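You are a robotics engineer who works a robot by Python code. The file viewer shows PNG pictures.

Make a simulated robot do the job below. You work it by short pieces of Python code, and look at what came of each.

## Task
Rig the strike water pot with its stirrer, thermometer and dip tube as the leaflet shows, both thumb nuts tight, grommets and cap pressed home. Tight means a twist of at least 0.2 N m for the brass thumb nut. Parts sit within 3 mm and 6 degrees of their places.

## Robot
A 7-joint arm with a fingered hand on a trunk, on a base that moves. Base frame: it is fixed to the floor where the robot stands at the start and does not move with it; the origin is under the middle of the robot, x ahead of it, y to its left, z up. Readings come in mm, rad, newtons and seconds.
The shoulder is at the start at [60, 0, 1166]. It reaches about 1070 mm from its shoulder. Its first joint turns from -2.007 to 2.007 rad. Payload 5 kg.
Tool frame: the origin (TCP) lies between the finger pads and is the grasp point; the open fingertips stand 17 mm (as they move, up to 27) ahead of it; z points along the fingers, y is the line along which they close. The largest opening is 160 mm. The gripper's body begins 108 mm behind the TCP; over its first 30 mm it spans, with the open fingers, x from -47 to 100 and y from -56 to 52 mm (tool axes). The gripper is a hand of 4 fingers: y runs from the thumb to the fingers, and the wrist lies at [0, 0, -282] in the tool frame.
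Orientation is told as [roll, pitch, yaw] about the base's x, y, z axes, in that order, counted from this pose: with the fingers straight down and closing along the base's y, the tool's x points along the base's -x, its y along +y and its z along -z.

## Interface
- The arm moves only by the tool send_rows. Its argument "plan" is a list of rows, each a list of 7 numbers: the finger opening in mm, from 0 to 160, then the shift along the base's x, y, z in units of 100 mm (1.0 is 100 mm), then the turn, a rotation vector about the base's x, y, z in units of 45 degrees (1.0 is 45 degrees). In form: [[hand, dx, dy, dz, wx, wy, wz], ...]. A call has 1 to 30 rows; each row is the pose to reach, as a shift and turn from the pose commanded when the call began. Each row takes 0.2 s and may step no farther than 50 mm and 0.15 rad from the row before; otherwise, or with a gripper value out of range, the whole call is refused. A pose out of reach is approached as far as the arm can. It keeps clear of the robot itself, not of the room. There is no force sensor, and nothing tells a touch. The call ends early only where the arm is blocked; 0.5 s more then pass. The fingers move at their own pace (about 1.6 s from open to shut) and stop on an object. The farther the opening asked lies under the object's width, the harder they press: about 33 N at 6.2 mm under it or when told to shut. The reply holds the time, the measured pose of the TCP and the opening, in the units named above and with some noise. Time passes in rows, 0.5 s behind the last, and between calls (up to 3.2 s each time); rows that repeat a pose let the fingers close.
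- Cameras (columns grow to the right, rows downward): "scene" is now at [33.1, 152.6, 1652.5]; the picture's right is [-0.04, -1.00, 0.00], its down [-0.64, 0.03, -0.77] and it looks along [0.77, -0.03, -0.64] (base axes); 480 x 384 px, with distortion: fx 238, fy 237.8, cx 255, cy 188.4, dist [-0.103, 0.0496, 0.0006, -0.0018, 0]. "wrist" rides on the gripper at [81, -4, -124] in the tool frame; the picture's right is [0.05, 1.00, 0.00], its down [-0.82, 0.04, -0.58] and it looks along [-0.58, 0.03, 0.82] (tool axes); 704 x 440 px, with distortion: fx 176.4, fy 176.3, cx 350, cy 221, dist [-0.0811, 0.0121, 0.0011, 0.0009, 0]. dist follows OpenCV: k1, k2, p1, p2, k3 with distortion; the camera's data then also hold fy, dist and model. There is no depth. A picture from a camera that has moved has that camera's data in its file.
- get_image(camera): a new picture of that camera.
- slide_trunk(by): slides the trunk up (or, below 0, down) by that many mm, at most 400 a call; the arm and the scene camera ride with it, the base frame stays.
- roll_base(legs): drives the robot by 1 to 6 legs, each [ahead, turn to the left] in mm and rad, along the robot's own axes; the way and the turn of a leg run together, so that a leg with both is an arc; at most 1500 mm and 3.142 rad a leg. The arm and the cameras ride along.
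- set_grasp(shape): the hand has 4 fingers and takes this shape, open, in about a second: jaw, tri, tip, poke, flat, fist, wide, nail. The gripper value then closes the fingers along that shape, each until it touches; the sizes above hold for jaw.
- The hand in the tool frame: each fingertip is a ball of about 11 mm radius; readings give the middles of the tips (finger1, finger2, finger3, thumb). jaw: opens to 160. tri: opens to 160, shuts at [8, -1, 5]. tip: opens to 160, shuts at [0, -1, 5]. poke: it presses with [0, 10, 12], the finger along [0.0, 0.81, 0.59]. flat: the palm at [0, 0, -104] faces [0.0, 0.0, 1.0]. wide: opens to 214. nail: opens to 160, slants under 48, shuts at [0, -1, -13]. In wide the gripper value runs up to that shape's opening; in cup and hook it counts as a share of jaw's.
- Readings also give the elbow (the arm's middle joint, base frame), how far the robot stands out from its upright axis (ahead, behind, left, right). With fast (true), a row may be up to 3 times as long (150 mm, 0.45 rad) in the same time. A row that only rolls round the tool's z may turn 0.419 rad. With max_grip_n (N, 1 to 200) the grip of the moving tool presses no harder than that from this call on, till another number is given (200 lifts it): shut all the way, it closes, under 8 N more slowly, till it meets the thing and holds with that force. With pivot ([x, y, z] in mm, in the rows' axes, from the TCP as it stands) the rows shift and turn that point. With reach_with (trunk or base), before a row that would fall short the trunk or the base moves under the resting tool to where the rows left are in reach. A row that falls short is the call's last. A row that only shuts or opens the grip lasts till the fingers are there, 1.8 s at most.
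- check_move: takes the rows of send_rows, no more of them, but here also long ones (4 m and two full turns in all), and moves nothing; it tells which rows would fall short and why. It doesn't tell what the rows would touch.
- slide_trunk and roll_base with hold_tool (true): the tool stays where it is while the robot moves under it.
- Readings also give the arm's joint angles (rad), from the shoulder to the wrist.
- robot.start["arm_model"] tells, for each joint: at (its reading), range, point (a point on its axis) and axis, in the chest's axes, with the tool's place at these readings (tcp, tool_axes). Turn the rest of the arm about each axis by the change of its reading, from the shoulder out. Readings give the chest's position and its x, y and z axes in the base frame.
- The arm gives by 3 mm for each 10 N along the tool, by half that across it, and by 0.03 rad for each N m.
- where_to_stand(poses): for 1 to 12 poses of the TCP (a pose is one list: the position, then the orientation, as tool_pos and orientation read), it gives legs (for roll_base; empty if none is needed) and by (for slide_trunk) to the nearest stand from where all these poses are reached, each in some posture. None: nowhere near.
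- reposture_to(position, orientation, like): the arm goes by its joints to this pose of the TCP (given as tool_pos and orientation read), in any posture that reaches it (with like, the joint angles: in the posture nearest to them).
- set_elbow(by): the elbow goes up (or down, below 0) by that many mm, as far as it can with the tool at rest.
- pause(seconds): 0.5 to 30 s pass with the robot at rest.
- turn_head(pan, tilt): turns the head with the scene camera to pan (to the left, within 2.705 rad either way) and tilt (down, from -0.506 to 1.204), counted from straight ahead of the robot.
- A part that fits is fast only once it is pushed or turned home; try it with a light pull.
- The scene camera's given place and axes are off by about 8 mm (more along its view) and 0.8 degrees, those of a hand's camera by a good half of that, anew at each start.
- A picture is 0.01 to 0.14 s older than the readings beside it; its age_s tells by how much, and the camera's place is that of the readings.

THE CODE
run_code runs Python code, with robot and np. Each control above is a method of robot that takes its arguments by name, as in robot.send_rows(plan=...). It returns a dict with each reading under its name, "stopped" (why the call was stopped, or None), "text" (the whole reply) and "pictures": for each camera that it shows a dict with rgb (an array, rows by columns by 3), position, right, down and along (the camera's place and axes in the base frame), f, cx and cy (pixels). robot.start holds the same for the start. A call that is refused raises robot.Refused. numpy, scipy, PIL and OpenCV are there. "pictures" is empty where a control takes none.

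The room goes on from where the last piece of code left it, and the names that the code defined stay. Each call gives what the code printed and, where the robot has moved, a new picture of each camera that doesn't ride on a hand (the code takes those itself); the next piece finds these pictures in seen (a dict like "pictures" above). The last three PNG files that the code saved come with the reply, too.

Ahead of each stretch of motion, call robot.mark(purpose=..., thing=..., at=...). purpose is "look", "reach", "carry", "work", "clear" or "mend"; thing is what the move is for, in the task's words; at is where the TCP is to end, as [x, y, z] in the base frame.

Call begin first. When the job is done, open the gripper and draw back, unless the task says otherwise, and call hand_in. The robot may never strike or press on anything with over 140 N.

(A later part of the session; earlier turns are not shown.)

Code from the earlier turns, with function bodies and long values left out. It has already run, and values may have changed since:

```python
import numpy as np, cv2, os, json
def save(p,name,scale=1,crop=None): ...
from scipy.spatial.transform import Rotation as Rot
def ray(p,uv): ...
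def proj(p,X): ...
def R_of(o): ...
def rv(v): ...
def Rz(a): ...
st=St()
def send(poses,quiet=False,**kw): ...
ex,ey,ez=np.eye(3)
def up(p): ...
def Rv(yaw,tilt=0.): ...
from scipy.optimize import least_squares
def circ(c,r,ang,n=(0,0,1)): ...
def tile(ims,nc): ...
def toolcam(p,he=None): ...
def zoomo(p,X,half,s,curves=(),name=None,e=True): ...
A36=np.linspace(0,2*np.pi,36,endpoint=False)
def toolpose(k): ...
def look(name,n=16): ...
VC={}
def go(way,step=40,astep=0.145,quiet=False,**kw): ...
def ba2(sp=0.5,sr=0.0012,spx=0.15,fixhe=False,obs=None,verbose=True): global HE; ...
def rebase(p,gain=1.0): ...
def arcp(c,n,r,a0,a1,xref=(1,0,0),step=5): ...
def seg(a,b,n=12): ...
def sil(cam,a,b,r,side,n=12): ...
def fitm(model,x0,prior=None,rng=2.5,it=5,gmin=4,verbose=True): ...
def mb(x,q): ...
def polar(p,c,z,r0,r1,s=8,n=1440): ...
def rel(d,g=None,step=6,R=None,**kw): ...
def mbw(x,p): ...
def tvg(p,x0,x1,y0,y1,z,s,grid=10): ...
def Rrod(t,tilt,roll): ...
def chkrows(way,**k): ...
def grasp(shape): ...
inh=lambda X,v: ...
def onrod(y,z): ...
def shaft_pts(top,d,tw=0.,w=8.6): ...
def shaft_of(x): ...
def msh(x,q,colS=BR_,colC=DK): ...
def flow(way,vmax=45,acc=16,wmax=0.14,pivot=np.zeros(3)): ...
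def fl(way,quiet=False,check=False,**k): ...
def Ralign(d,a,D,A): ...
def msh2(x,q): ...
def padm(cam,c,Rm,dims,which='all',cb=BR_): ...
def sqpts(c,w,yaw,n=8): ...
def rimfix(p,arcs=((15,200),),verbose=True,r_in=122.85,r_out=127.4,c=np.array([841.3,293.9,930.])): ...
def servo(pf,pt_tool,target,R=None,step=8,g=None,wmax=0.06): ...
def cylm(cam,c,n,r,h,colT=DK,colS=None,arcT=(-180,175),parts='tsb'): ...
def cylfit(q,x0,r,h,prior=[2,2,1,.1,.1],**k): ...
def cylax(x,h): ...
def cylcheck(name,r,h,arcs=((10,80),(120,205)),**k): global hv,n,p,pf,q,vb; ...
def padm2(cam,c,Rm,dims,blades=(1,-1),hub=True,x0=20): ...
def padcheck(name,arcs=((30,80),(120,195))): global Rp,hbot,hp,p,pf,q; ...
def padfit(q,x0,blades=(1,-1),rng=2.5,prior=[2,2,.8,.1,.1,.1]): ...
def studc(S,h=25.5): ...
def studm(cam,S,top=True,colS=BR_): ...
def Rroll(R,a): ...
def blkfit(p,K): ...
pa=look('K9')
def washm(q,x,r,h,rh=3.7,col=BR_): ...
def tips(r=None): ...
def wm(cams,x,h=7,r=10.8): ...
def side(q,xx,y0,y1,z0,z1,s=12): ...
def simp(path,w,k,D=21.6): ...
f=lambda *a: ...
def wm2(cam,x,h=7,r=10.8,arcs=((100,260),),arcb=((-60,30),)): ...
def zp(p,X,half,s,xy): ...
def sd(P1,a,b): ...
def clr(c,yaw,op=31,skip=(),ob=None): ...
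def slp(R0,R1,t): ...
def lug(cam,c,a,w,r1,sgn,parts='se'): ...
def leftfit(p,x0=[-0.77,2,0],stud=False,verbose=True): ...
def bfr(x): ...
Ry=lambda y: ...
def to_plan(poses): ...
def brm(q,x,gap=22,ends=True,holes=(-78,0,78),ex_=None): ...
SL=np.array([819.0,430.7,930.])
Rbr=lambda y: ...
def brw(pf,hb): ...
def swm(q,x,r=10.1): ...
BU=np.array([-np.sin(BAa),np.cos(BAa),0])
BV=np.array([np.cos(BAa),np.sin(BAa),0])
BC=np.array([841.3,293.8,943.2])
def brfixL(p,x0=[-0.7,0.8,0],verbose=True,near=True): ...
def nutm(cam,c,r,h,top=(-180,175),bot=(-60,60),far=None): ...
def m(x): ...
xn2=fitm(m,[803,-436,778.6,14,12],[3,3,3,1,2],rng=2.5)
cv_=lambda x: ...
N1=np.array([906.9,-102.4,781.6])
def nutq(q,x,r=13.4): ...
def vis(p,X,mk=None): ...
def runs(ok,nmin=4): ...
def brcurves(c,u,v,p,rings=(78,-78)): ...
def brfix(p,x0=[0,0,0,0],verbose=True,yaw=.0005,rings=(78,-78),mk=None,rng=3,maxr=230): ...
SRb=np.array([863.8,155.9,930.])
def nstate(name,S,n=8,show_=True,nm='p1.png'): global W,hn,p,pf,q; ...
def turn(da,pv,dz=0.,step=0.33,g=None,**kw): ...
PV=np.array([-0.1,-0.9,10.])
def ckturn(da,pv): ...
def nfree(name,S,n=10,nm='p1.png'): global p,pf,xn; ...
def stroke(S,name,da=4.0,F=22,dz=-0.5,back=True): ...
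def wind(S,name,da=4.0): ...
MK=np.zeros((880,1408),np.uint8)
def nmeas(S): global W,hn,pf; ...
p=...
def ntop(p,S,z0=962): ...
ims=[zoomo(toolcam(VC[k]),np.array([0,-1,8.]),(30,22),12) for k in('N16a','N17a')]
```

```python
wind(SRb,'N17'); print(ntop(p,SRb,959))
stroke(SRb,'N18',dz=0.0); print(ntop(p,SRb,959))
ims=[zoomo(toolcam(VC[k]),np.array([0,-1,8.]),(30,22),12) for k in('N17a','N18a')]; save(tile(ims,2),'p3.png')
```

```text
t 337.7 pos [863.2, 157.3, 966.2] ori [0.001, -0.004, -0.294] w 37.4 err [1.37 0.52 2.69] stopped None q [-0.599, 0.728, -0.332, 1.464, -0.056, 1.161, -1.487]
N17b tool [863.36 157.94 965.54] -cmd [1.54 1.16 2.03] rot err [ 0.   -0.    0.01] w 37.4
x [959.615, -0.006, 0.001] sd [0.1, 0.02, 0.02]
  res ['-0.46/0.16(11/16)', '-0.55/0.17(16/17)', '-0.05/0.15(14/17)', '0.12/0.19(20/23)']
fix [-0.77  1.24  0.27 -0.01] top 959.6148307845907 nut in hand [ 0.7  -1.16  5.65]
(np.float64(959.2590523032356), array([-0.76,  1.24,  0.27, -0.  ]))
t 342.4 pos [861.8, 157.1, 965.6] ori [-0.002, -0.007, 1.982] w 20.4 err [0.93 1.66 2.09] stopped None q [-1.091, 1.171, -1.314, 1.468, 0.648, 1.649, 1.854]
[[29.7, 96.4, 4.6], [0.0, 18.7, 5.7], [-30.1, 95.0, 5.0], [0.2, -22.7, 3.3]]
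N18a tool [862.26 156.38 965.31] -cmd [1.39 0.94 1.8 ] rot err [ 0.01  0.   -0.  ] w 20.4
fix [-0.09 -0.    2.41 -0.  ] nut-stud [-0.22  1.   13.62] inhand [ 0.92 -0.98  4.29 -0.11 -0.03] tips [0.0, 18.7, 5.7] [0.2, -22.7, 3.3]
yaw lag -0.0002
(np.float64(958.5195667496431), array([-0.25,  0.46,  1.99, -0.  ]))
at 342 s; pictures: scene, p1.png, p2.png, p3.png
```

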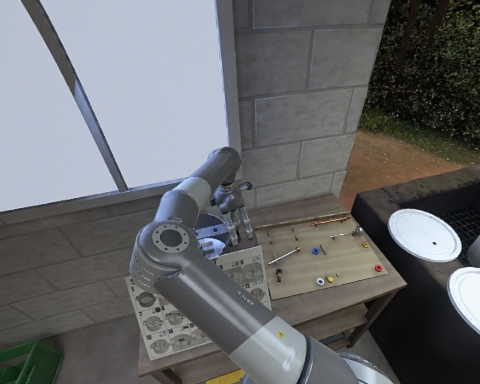

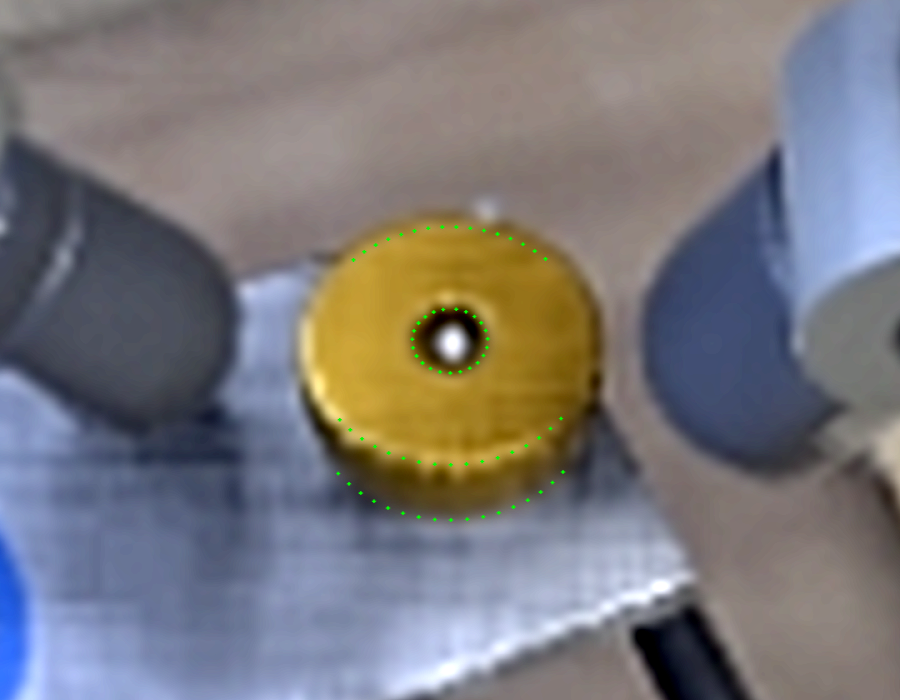

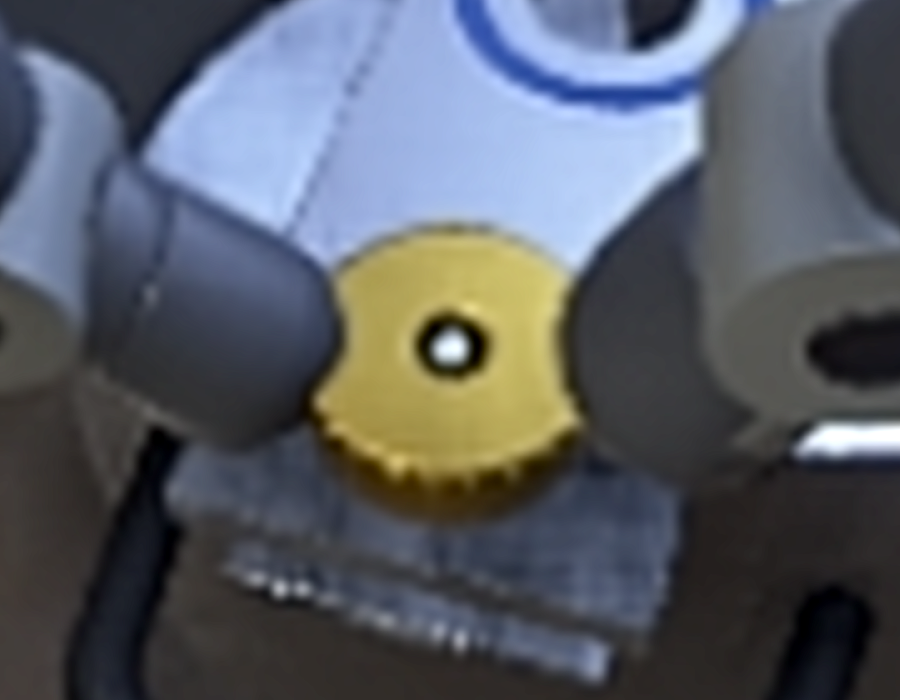

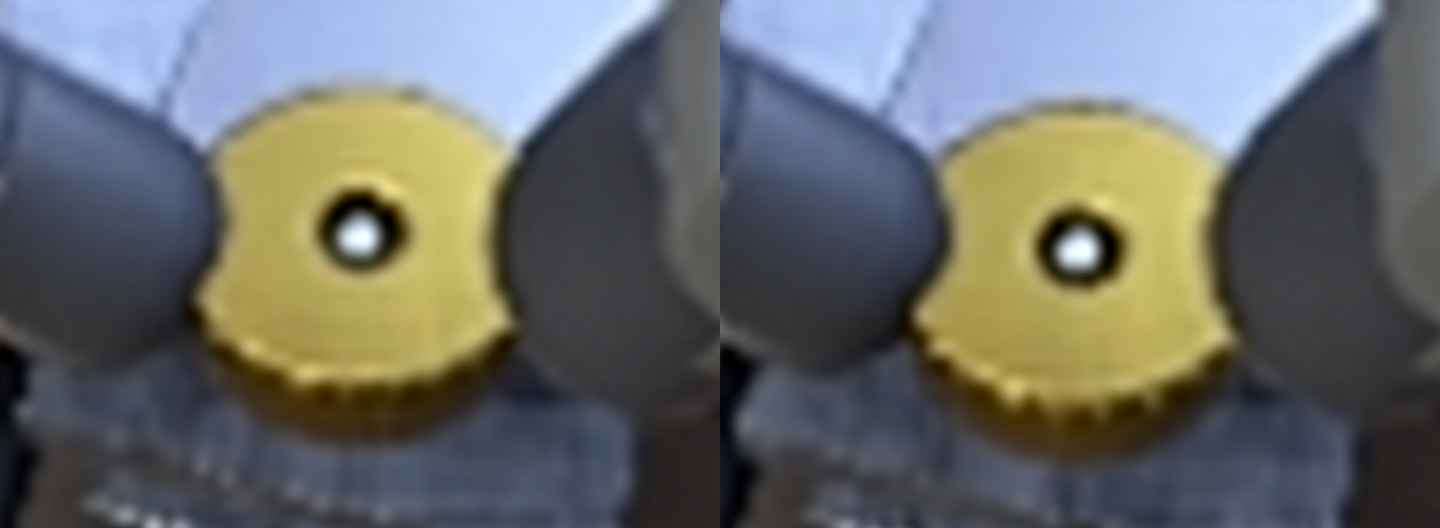

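```python
ims=[]
for k,X in(('E10',N1),('E11',N1),('E13',N1),('K23',xn2[:3]),('K25',xn2[:3]),('K20',xn2[:3]),('N2',xn2[:3]),('E2',xn2[:3])):
    c=np.array(X,float); print(k,np.round(VC[k]['position']-c))
    ims.append(zoomo(VC[k],c-[0,0,7],(24,20),8,curves=[arcp(np.r_[c[:2],766.6],ez,7,-90,90,VC[k]['position']-c,30),(arcp(c-[0,0,10],ez,13.4,-90,90,VC[k]['position']-c,30),(255,0,0))]))
save(tile(ims,4),'p1.png')
```

```text
E10 [-226. -317.  143.]
E11 [-225. -316.  114.]
E13 [-225. -315.  133.]
K23 [149. 146. 115.]
K25 [146. 149. 114.]
K20 [223. 165. 149.]
N2 [ 98. 418. 134.]
E2 [ 25. 144. 114.]
at 342 s; pictures: p1.png
```

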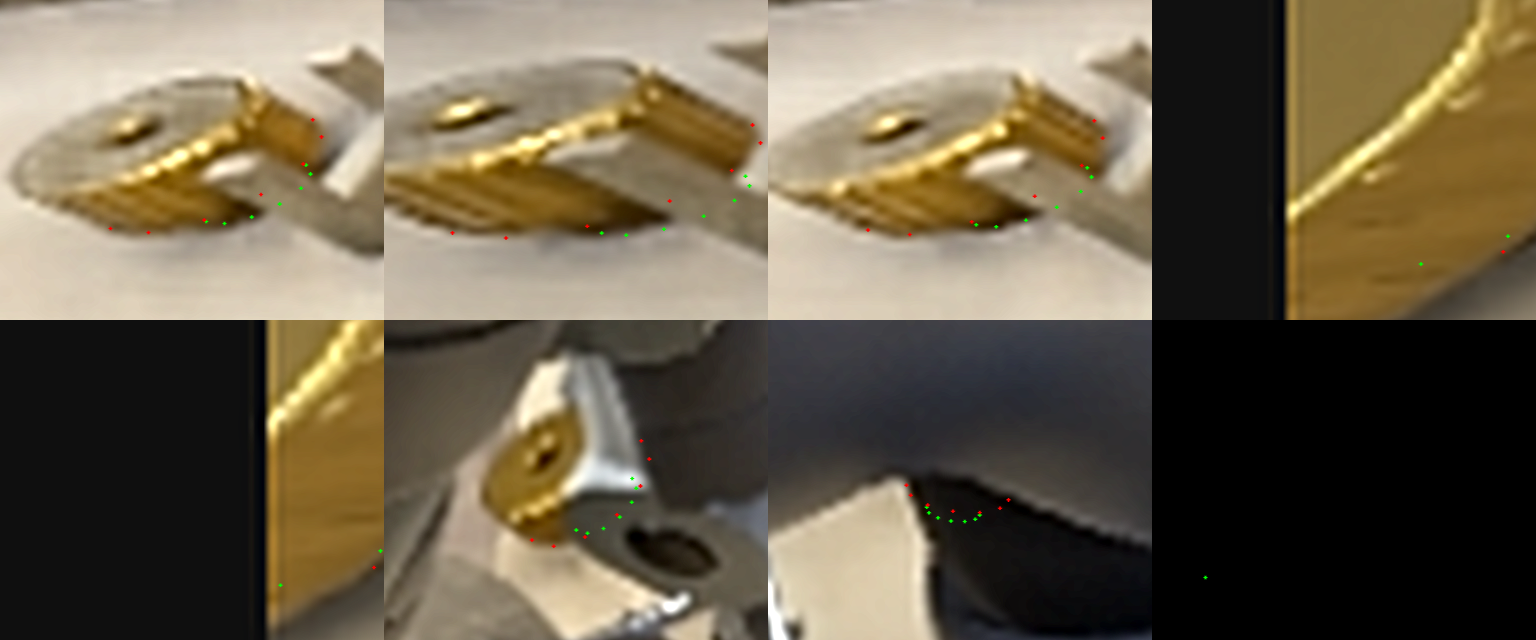

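```python
def wind(S,name,da=4.0,dz=0.):
    c=st.p+st.R@PV; R0=st.R.copy(); N=int(np.ceil(da/0.41))+1; w=np.ones(N); w[0]=w[-1]=0.55; s=np.cumsum(w)/w.sum()
    rows=[(st.p.copy(),R0,36)]+[(c+[0,0,dz*t]-Rz(da*t)@R0@PV,Rz(da*t)@R0,36) for t in s]
    send(rows); nfree(name+'b',S)
wind(SRb,'N18',dz=-0.8); print(ntop(p,SRb,959))
stroke(SRb,'N19',dz=0.0); print(ntop(p,SRb,958.5))
ims=[zoomo(toolcam(VC[k]),np.array([0,-1,8.]),(30,22),12) for k in('N18a','N19a')]; save(tile(ims,2),'p3.png')
```

```text
t 346.1 pos [863.5, 158.5, 966.8] ori [0.002, -0.003, -0.293] w 35.5 err [1.67 1.72 4.09] stopped None q [-0.595, 0.728, -0.328, 1.466, -0.056, 1.157, -1.489]
N18b tool [864.2  157.62 965.46] -cmd [2.38 0.83 2.75] rot err [ 0.   -0.    0.01] w 35.5
x [959.163, -0.005, 0.002] sd [0.09, 0.02, 0.02]
  res ['-0.35/0.28(10/16)', '-0.54/0.21(16/17)', '0.00/0.29(16/17)', '0.08/0.17(23/23)']
fix [ 0.09  1.15  1.08 -0.01] top 959.1633450894134 nut in hand [ 0.75 -0.94  5.21]
(np.float64(958.7958189724853), array([ 0.09,  1.15,  1.08, -0.  ]))
t 350.6 pos [861.1, 152.4, 972.8] ori [-0.005, 0.01, 1.988] w 17.2 err [ 0.23 -3.04 10.09] stopped None q [-1.094, 1.161, -1.319, 1.468, 0.632, 1.644, 1.854]
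[[29.8, 94.1, 5.0], [0.4, 13.8, 3.7], [-29.9, 96.5, 3.4], [0.0, -13.7, 1.0]]
N19a tool [861.06 151.85 972.12] -cmd [ 0.19 -3.59  9.41] rot err [-0.01 -0.01  0.01] w 17.2
fix [-0.26 -0.71  1.41 -0.01] nut-stud [-0.17 -2.9  21.44] inhand [ 1.62 -2.71  4.31 -0.04 -0.1 ] tips [0.4, 13.8, 3.7] [0.0, -13.7, 1.0]
yaw lag 0.0057
(np.float64(959.3962246543234), array([-0.11, -1.15,  1.84, -0.01]))
at 351 s; pictures: scene, p1.png, p2.png, p3.png
```

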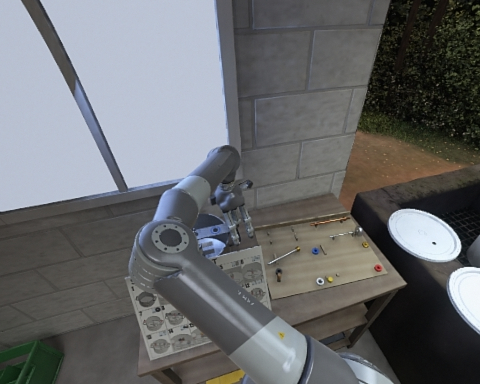

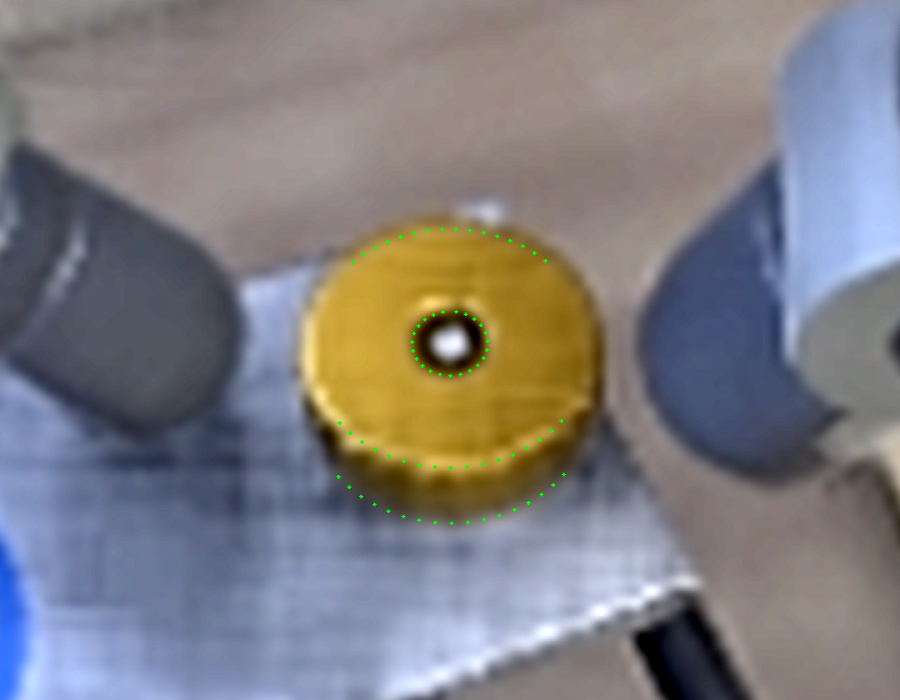

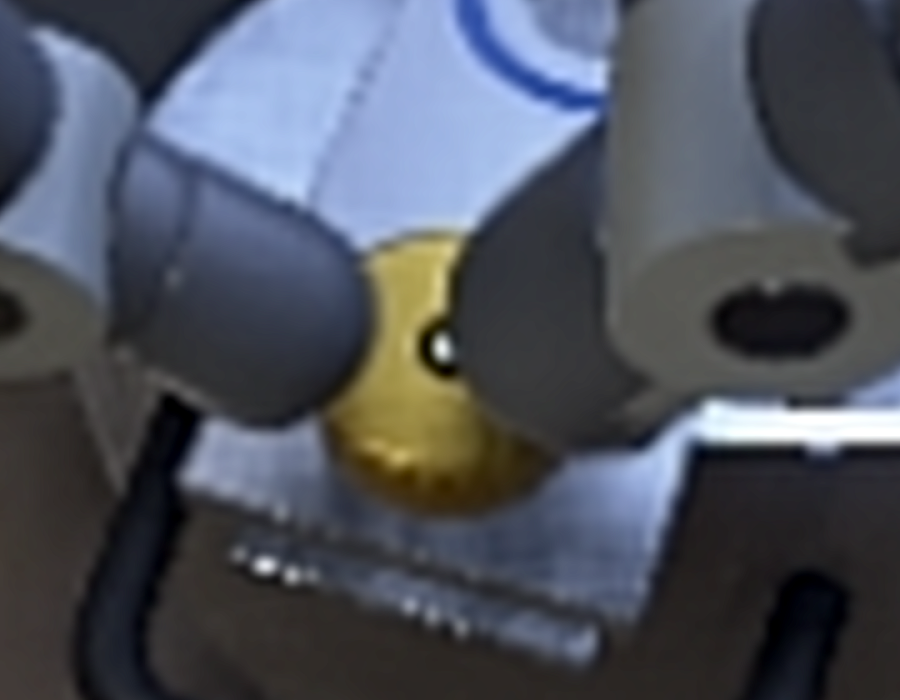

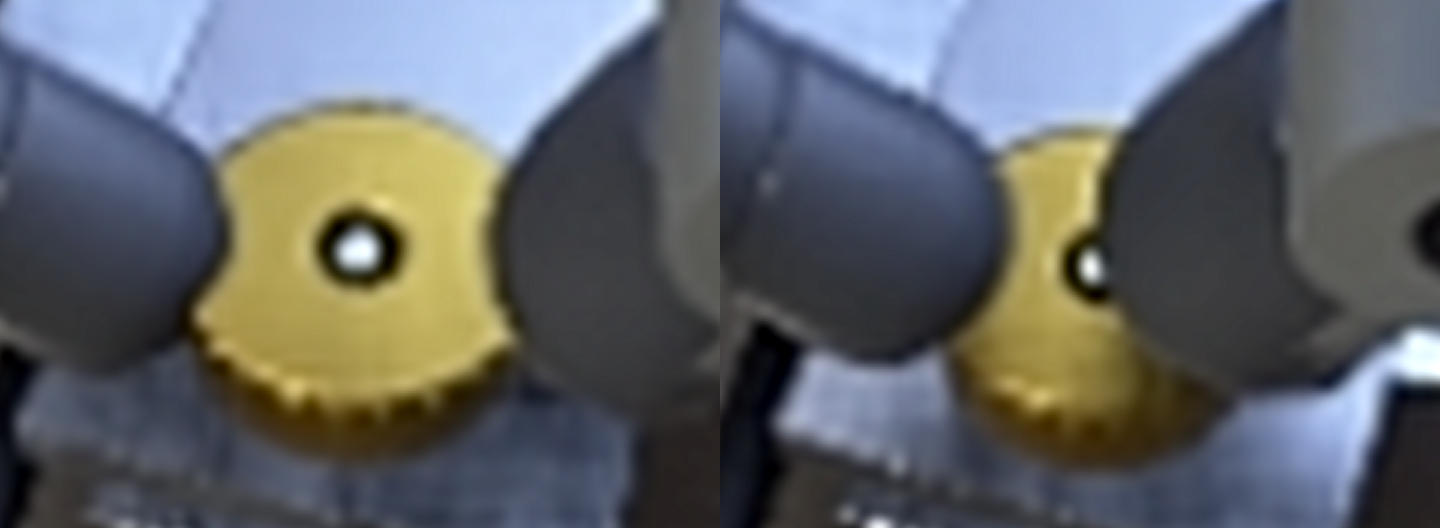

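```python
robot.mark(purpose='work',thing='first brass thumb nut, tighten and check',at=[863,156,964])
c=st.p+st.R@PV; R0=st.R.copy()
pos=lambda a,dz:(c+[0,0,dz]-Rz(a)@R0@PV,Rz(a)@R0)
send([(*pos(0,5),36),(*pos(0.1,5),36),(*pos(0.2,2),36),(*pos(0.3,-0.3),36)])
p=look('N20',8); pf=brfix(p,yaw=.02,verbose=False); print(brfix.x, 'nut in hand',inh([SRb[0],SRb[1],958.8],pf), ntop(p,SRb,958.5))
zoomo(pf,SRb+[0,0,28],(45,35),10,name='p1.png');
```

```text
t 351.8 pos [862.1, 155.2, 964.8] ori [-0.003, 0.001, 2.286] w 37.1 err [ 1.06 -0.03  2.39] stopped None q [-1.072, 1.114, -1.239, 1.47, 0.604, 1.574, 1.609]
N20 tool [852.91 138.97 964.44] -cmd [ -8.13 -16.25   2.03] rot err [ 0.   -0.    0.62] w 37.1
[-0.85  0.96 -3.24  0.03] nut in hand [  9.66 -21.64   8.94] (np.float64(956.9857084902552), array([-0.43,  0.37, -2.76,  0.03]))
at 352 s; pictures: scene, p1.png
```

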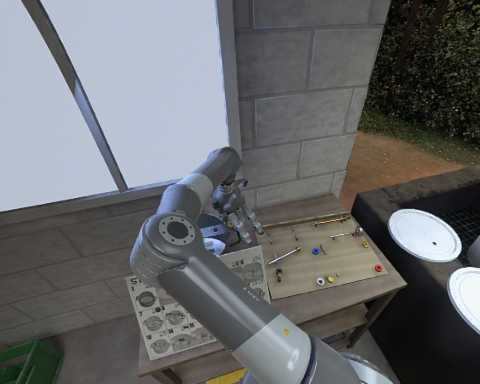

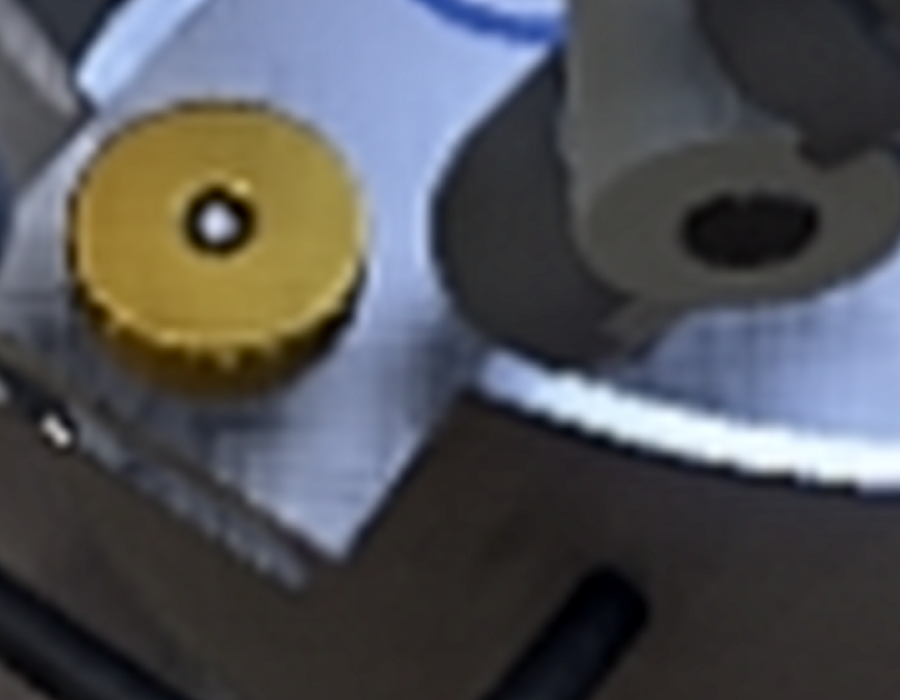

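```python
R0=np.diag([-1.,1,-1])
def R_of(o): return Rot.from_euler('xyz',o).as_matrix()@np.diag([-1.,1,-1])
def o_of(R): return Rot.from_matrix(R@np.diag([-1.,1,-1])).as_euler('xyz')
p=look('N20',8); pf=brfix(p,yaw=.02,verbose=False); print(brfix.x, 'nut in hand',inh([SRb[0],SRb[1],958.8],pf), ntop(p,SRb,958.5))
def truyaw(p,verbose=False):
    pf=brfix(p,yaw=.03,verbose=verbose,maxr=300); return o_of(pf['tR'])[2]
print(truyaw(p,True),o_of(st.R)[2])
```

```text
N20 tool [861.46 155.23 964.48] -cmd [ 0.42 -0.    2.07] rot err [ 0. -0.  0.] w 37.1
[-1.09 -0.23  1.07 -0.01] nut in hand [-0.04 -0.38  4.61] (np.float64(957.9385032236927), array([-1.13, -0.24,  1.07, -0.01]))
x [-1.092, -0.228, 1.073, -0.007] sd [0.21, 0.2, 0.34, 0.0]
  res ['0.05/0.12(7/7)', '-0.02/0.09(5/5)', '0.10/0.10(9/9)', '0.18/0.13(6/6)', '-0.00/0.07(4/4)', '-0.01/0.21(25/25)']
2.2920864484306342 2.2831853071795862
at 352 s; pictures: none, as the robot has not moved
```

```python
def dpose(A,B,planes=(765.,),verbose=True):
    ga=cv2.cvtColor(A['rgb'],cv2.COLOR_RGB2GRAY); gb=cv2.cvtColor(B['rgb'],cv2.COLOR_RGB2GRAY)
    mk=(cv2.dilate(MK,np.ones((41,41),np.uint8))[::-2,::-2]==0).astype(np.uint8)
    U=cv2.goodFeaturesToTrack(ga,300,0.01,6,mask=np.ascontiguousarray(mk))[:,0]
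    V_,s,_=cv2.calcOpticalFlowPyrLK(ga,gb,U,None,winSize=(11,11),maxLevel=2,criteria=(3,50,0.001)); U,V_=U[s[:,0]>0],V_[s[:,0]>0]
    D=ray(A,U); X=A['position']+D*((765-A['position'][2])/D[:,2])[:,None]
    tray=(D[:,2]<0)&(X[:,0]>640)&(X[:,0]<1000)&(X[:,1]<50)&(X[:,1]>-460)
    Xb=A['position']+D*((940-A['position'][2])/D[:,2])[:,None]; pot=(D[:,2]<0)&(abs((Xb-BC)@BV)<26)&(abs((Xb-BC)@BU)<157)&(np.linalg.norm(Xb[:,:2]-A['tp'][:2],axis=1)>30)
    far=D[:,2]>-0.25; Xf=A['position']+D*2000
    X=np.where(pot[:,None],Xb,np.where(far[:,None],Xf,X)); ok=(tray|pot|far)
    def f(x): return (proj(A,(X[ok]-A['tp']-x[:3])@rv(x[3:])+A['tp'])-V_[ok]).ravel()
    s=least_squares(f,np.zeros(6),loss='cauchy',f_scale=0.15,x_scale=[1,1,1,.005,.005,.005])
    if verbose: print('move',np.round(s.x[:3],2),'turn',np.round(s.x[3:],4).tolist(),'n',tray.sum(),pot.sum(),far.sum(),'res',np.round(np.median(abs(s.fun)),2))
    return s.x
pA0=p
def twist(da=0.25,F=30,hold=13,name='N21'):
    global pa,pb,pc
    send([(st.p.copy(),st.R.copy(),0)]*hold,max_grip_n=F); print(st.last['fingertips']); pa=look(name+'a',6)
    c=st.p+st.R@PV; Q0=st.R.copy()
    send([(c-Rz(-da*t)@Q0@PV,Rz(-da*t)@Q0,0) for t in(.2,.4,.6,.8,1)]); print(st.last['fingertips']); pb=look(name+'b',6)
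    send([(st.p.copy(),st.R.copy(),34)]*2); pc=look(name+'c',6)
    print('lag when turned %.4f (before %.4f, after release %.4f)'%(o_of(pb['tR'])[2]-o_of(st.R)[2],o_of(pa['tR'])[2]-o_of(Q0)[2],o_of(pc['tR'])[2]-o_of(st.R)[2]))
    dpose(pb,pc)
    save(tile([zoomo(toolcam(k),np.array([0,-1,8.]),(30,22),12) for k in(pa,pb,pc)],2),'p1.png')
twist()
```

```text
t 355.4 pos [863.2, 157.3, 964.1] ori [-0.003, 0.001, 2.288] w 21.6 err [2.16 2.07 1.69] stopped None q [-1.072, 1.114, -1.237, 1.47, 0.604, 1.573, 1.609]
[[29.9, 100.1, 2.7], [-0.3, 19.2, 5.7], [-29.8, 99.9, 2.5], [0.1, -21.8, 3.3]]
N21a tool [862.17 156.03 963.76] -cmd [1.13 0.81 1.35] rot err [ 0. -0.  0.] w 21.6
t 356.7 pos [863.3, 157.4, 964.1] ori [-0.001, 0.003, 2.048] w 21.7 err [2.4  2.   1.69] stopped None q [-1.086, 1.154, -1.286, 1.466, 0.63, 1.618, 1.813]
[[29.9, 100.1, 2.7], [-0.3, 19.2, 5.7], [-29.8, 99.9, 2.5], [0.1, -21.8, 3.3]]
N21b tool [862.15 156.68 963.75] -cmd [1.25 1.28 1.34] rot err [-0.   -0.    0.02] w 21.7
t 358.4 pos [863.4, 157.6, 964.0] ori [0.0, 0.0, 2.036] w 33.6 err [2.5  2.2  1.59] stopped None q [-1.086, 1.155, -1.29, 1.464, 0.632, 1.621, 1.826]
N21c tool [862.29 156.85 964.03] -cmd [1.39 1.45 1.62] rot err [-0. -0.  0.] w 33.6
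lag when turned 0.0156 (before 0.0044, after release 0.0024)
move [-0.05  0.32 -0.25] turn [0.0002, 0.0009, -0.0156] n 49 7 41 res 0.19
at 358 s; pictures: scene, p1.png
```

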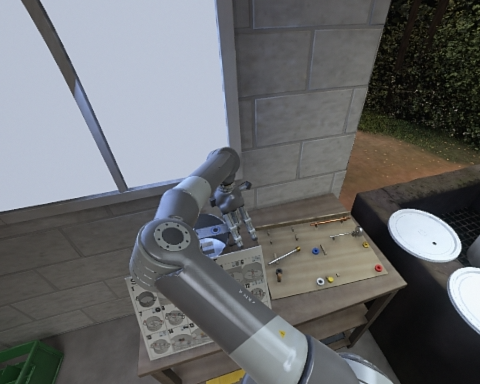

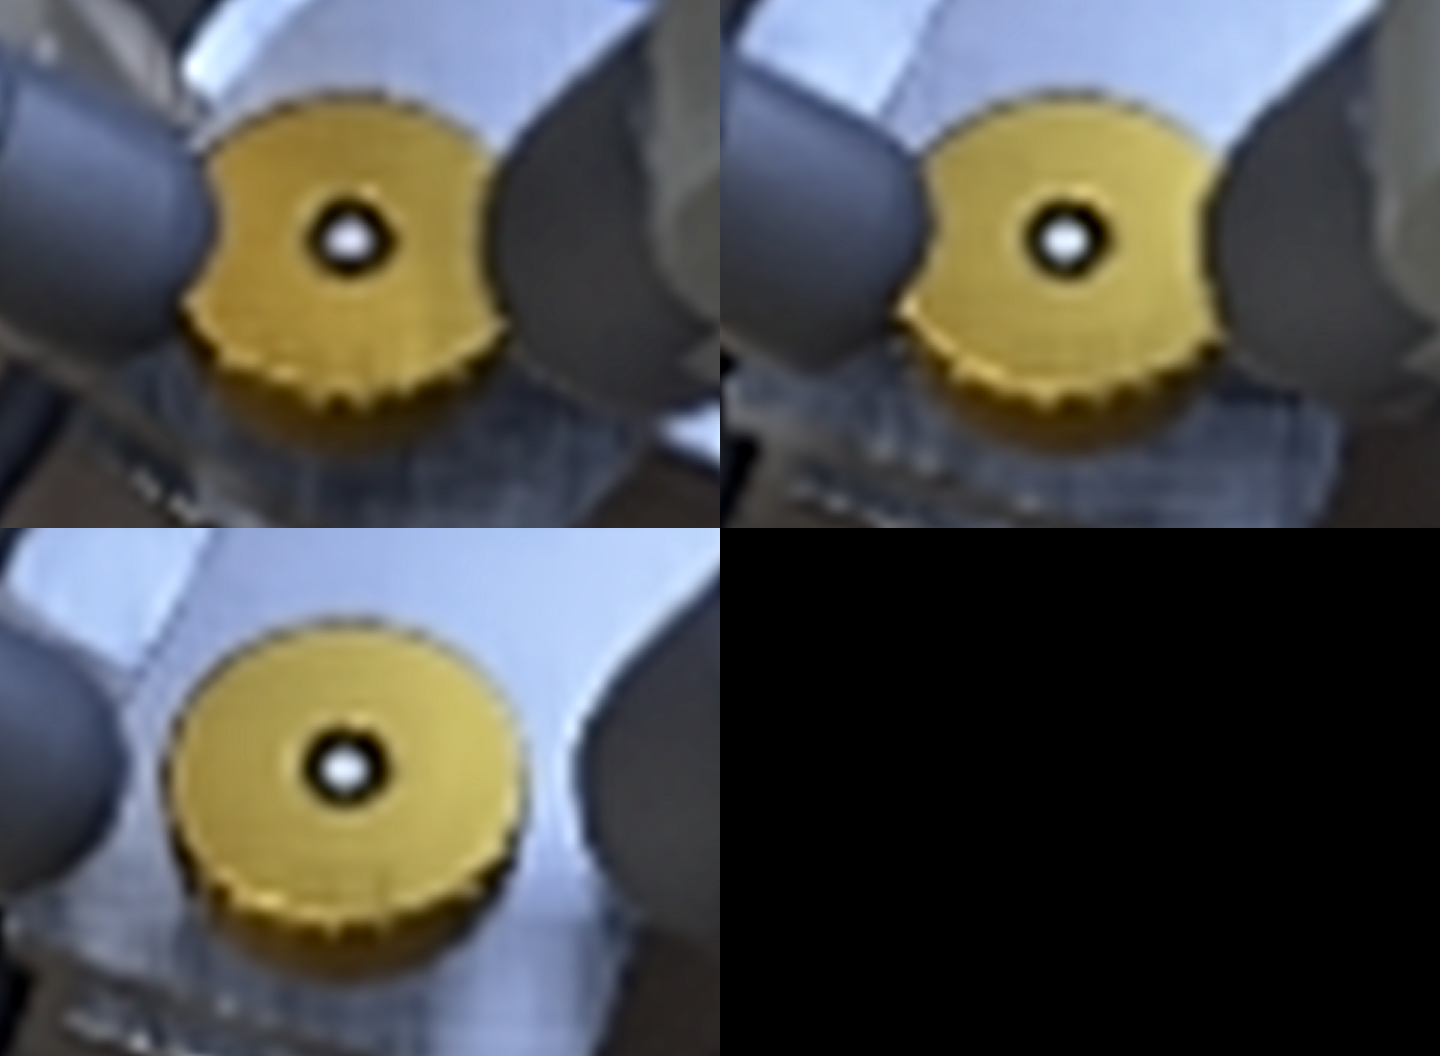

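```python
def fl(way,quiet=False,check=False,**k):
    kw={a:k.pop(a) for a in('max_grip_n','fast') if a in k}; rows=flow(way,**k)
    if check:
        tx=robot.check_move(plan=to_plan(rows[:: -(-len(rows)//29)]+rows[-1:]))['text']
        assert tx.startswith('every row'),tx
    return send(rows,quiet,**kw)
N2=np.array([804.3,-435.1,781.4]); Rg=Rv(0.1)
robot.mark(purpose='reach',thing='second brass thumb nut',at=[804,-434,786])
fl([([862,155,998],Rv(-4.1),36),([868,70,1005],Rv(-3.2),36),([860,-90,985],Rv(-2.0),36),([832,-270,930],Rv(-0.8),36),(N2+[4,25,85],Rv(0.0),36),(N2+[0,0,38]-Rg@[0,-1,0],Rg,36)],check=True,wmax=0.26,fast=True)
p=look('M1'); print(st.last['fingertips']); save(up(p),'p1.png',2); q=toolcam(p)
hn=fitm(lambda x:nutq(q,x),np.r_[inh(N2,p),-.06,0],[3,3,.1,.02,.02],rng=3)
zoomo(q,hn[:3],(25,25),12,curves=fitm.X,name='p2.png');
```

```text
t 362.9 pos [804.6, -433.7, 821.3] ori [0.004, 0.002, 0.103] w 35.6 err [0.4 0.4 1.9] stopped None q [0.482, 1.072, -0.131, 1.18, -0.133, 1.056, -2.697]
M1 tool [ 805.3  -433.16  820.64] -cmd [1.1  0.95 1.24] rot err [0. 0. 0.] w 35.6
[[29.4, 125.1, -15.3], [-0.3, 28.7, 5.3], [-30.0, 122.8, -12.6], [-0.7, -31.4, 4.4]]
x [1.357, -3.178, 39.175, -0.076, 0.004] sd [0.07, 0.07, 0.1, 0.01, 0.01]
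  res ['-0.63/0.38(15/16)', '-0.13/0.28(17/17)', '-0.16/0.08(17/17)', '0.19/0.13(23/23)']
at 363 s; pictures: scene, p1.png, p2.png
```

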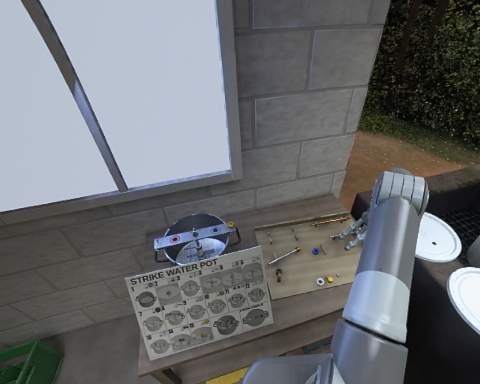

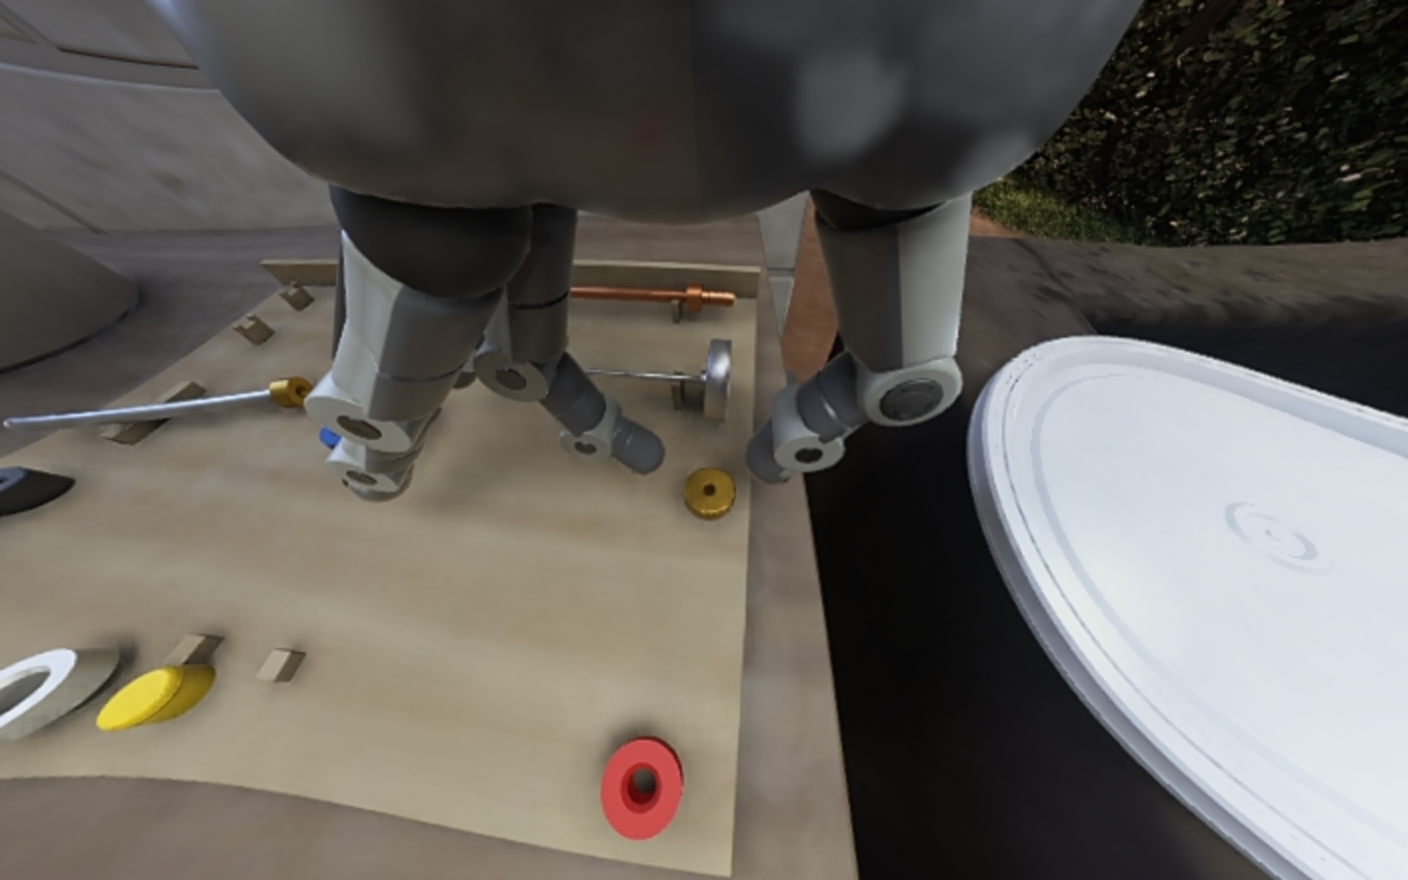

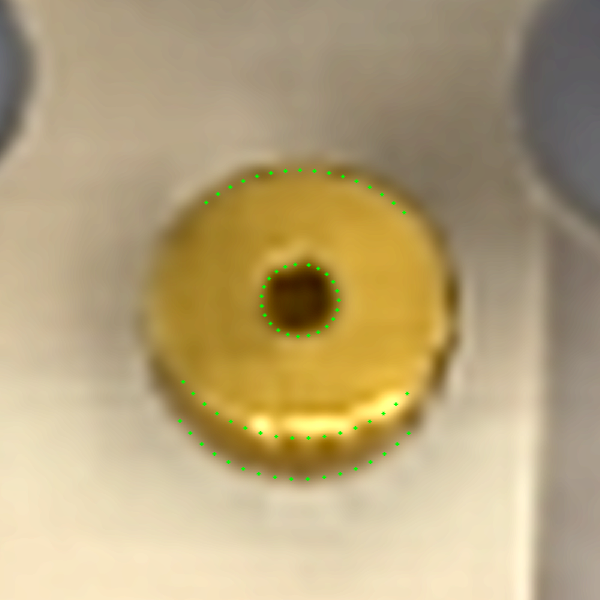

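```python
T=st.p+p['tR']@[1.3,-2.1,0]; T[2]=784.5
go([(T+[0,0,7],Rg,None,15),(T,Rg,None,4)])
p=look('M2',8); q=toolcam(p)
hn=fitm(lambda x:nutq(q,x),np.r_[inh(N2,p),-.06,0],[3,3,.1,.02,.02],rng=3)
zoomo(q,hn[:3],(55,30),10,curves=fitm.X,name='p1.png');
```

```text
t 364.1 pos [803.4, -435.1, 787.2] ori [0.003, 0.002, 0.102] w 36.2 err [0.27 1.23 2.7 ] stopped None q [0.476, 1.133, -0.148, 1.161, -0.089, 1.007, -2.697]
M2 tool [ 803.99 -434.93  786.69] -cmd [0.87 1.4  2.19] rot err [0. 0. 0.] w 36.2
x [0.279, -1.668, 5.18, -0.095, 0.011] sd [0.07, 0.07, 0.1, 0.01, 0.01]
  res ['-0.51/0.27(15/16)', '-0.16/0.35(17/17)', '-0.25/0.12(17/17)', '0.24/0.21(23/23)']
at 364 s; pictures: scene, p1.png
```

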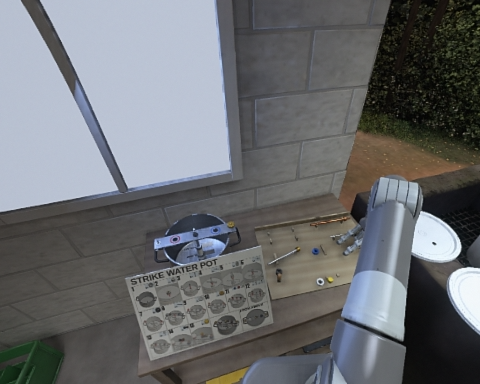

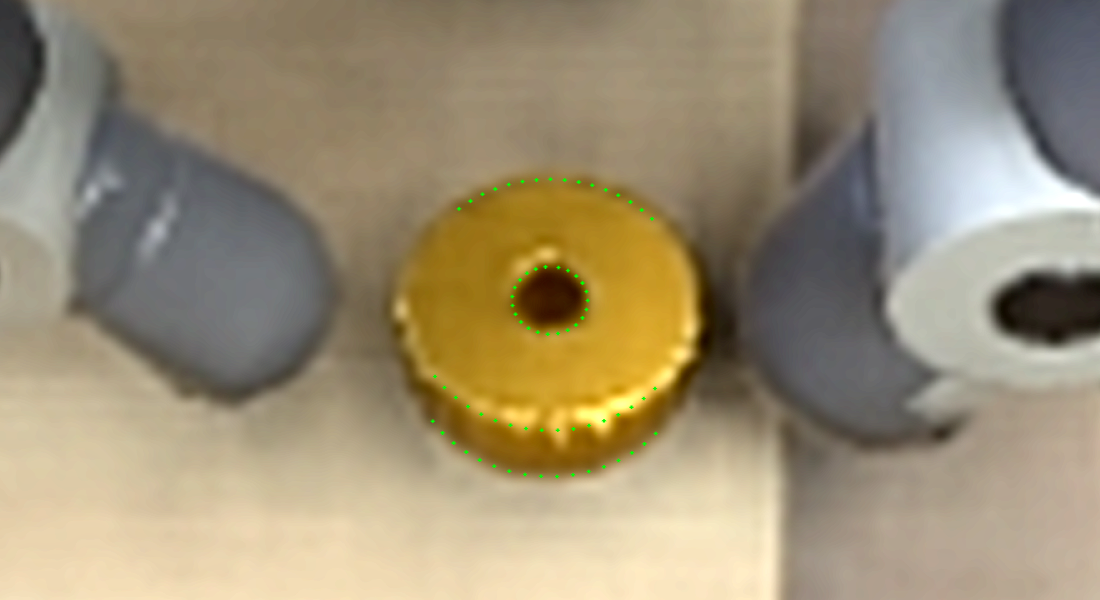

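```python
hn0=hn.copy()
robot.mark(purpose='carry',thing='second brass thumb nut',at=[804,-435,812])
p0=st.p+[0,-0.4,-1.2]
send([(p0,Rg,0)]*5+[(p0+[0,0,6],Rg,0),(p0+[0,0,16],Rg,0),(p0+[0,0,28],Rg,0)],max_grip_n=12); print(st.last['fingertips'])
p=look('M3',8); q=toolcam(p)
hn=fitm(lambda x:nutq(q,x),[0,-1.4,4.3,-.09,0],[2,2,.1,.05,.05],rng=2.5)
zoomo(q,hn[:3],(55,30),10,curves=fitm.X,name='p1.png');
```

```text
t 366.1 pos [803.9, -436.7, 812.4] ori [0.001, 0.002, 0.102] w 23.9 err [0.77 0.03 1.1 ] stopped None q [0.476, 1.087, -0.148, 1.178, -0.106, 1.04, -2.705]
[[29.5, 103.2, 1.9], [0.0, 21.8, 6.5], [-30.4, 103.3, 1.0], [0.5, -24.3, 4.1]]
M3 tool [ 804.1  -435.42  812.56] -cmd [0.97 1.31 1.26] rot err [0. 0. 0.] w 23.9
x [-0.115, -0.48, 4.212, -0.102, 0.031] sd [0.08, 0.06, 0.1, 0.01, 0.02]
  res ['-0.38/0.18(15/16)', '-0.03/0.50(14/17)', '-0.31/0.16(17/17)', '0.18/0.15(23/23)']
at 366 s; pictures: scene, p1.png
```

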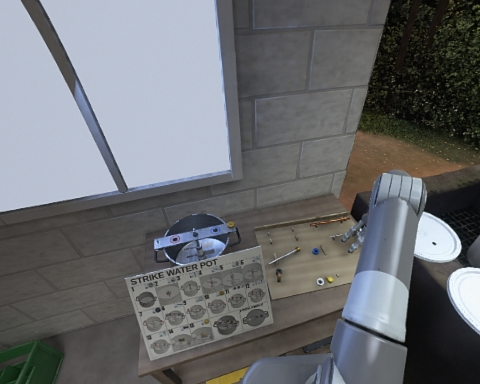

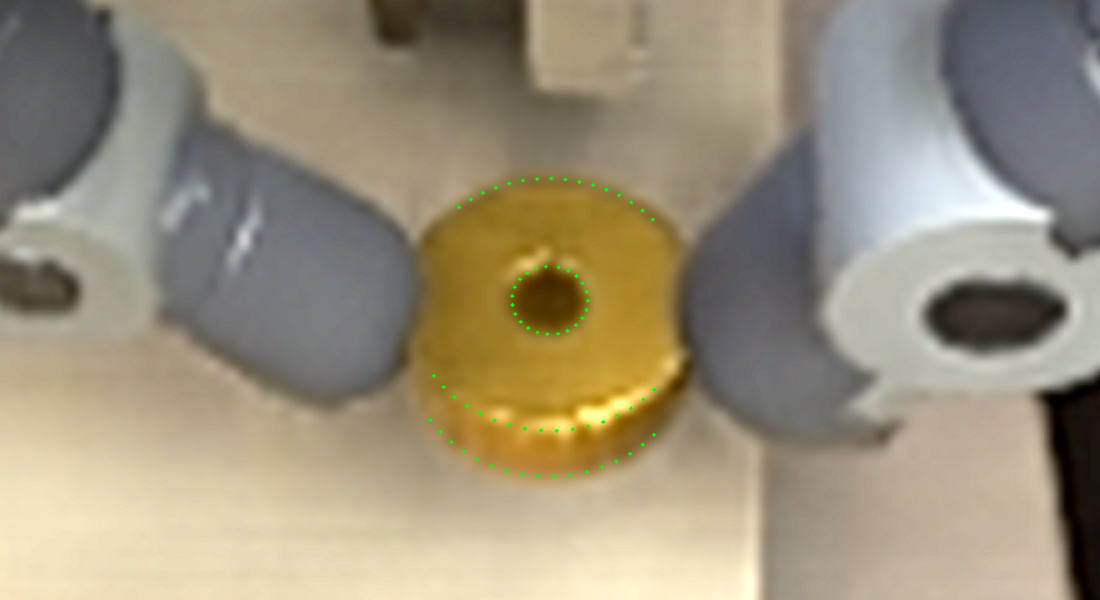

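```python
nb=np.array([hn[0]+0.1,hn[1]-0.3,hn[2]+14.5]); Rt=Rv(1.5)
robot.mark(purpose='carry',thing='second brass thumb nut onto left stud',at=[819,431,967])
fl([([815,-400,860],Rv(0.12),0),([850,-230,950],Rv(0.3),0),([872,0,1000],Rv(0.6),0),([868,220,1010],Rv(1.0),0),([830,410,998],Rv(1.45),0),([818.5,431.5,973],Rt,0)],pivot=nb,check=True,acc=12)
p=look('M4'); q=toolcam(p); print(st.last['fingertips'],st.last['elbow']); save(up(p),'p1.png',2)
hn=fitm(lambda x:nutq(q,x),[0,-1.,4.2,-.09,0],[2,2,.03,.05,.05],rng=2.); nb=np.array([hn[0]+0.1,hn[1],hn[2]+14.5])
pf=brfix(p,yaw=.02); Xb=fitm.X; print(pf['tp']+pf['tR']@nb)
zoomo(pf,SL+[0,0,24],(25,25),16,curves=studc(SL+[0,0,15.5],12.5)+[circ(SL+[0,0,15.5],10.1,A36)],name='p2.png');
```

```text
t 371.4 pos [817.7, 433.7, 994.6] ori [-0.002, -0.001, 1.499] w 23.9 err [-0.02  2.16  2.89] stopped None q [-0.677, 0.93, 0.202, 0.984, -0.595, 1.47, -2.737]
M4 tool [817.25 433.68 994.15] -cmd [-0.47  2.14  2.44] rot err [ 0. -0. -0.] w 23.9
[[30.1, 94.9, 3.8], [0.0, 21.8, 6.5], [-30.1, 95.2, 4.6], [0.5, -24.3, 4.1]] [531.6, 174.1, 1365.1]
x [-0.634, -0.686, 4.193, -0.076, -0.021] sd [0.05, 0.06, 0.03, 0.01, 0.02]
  res ['-0.12/0.15(16/16)', '-0.13/0.29(17/17)', '-0.24/0.17(16/17)', '0.15/0.20(23/23)']
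x [-1.971, 0.764, 0.905, -0.01] sd [0.06, 0.05, 0.21, 0.0]
  res ['0.08/0.10(36/36)', '0.15/0.13(36/36)', '-0.20/0.21(24/25)', '-0.16/0.21(25/25)']
[818.53 433.2  974.55]
at 371 s; pictures: scene, p1.png, p2.png
```

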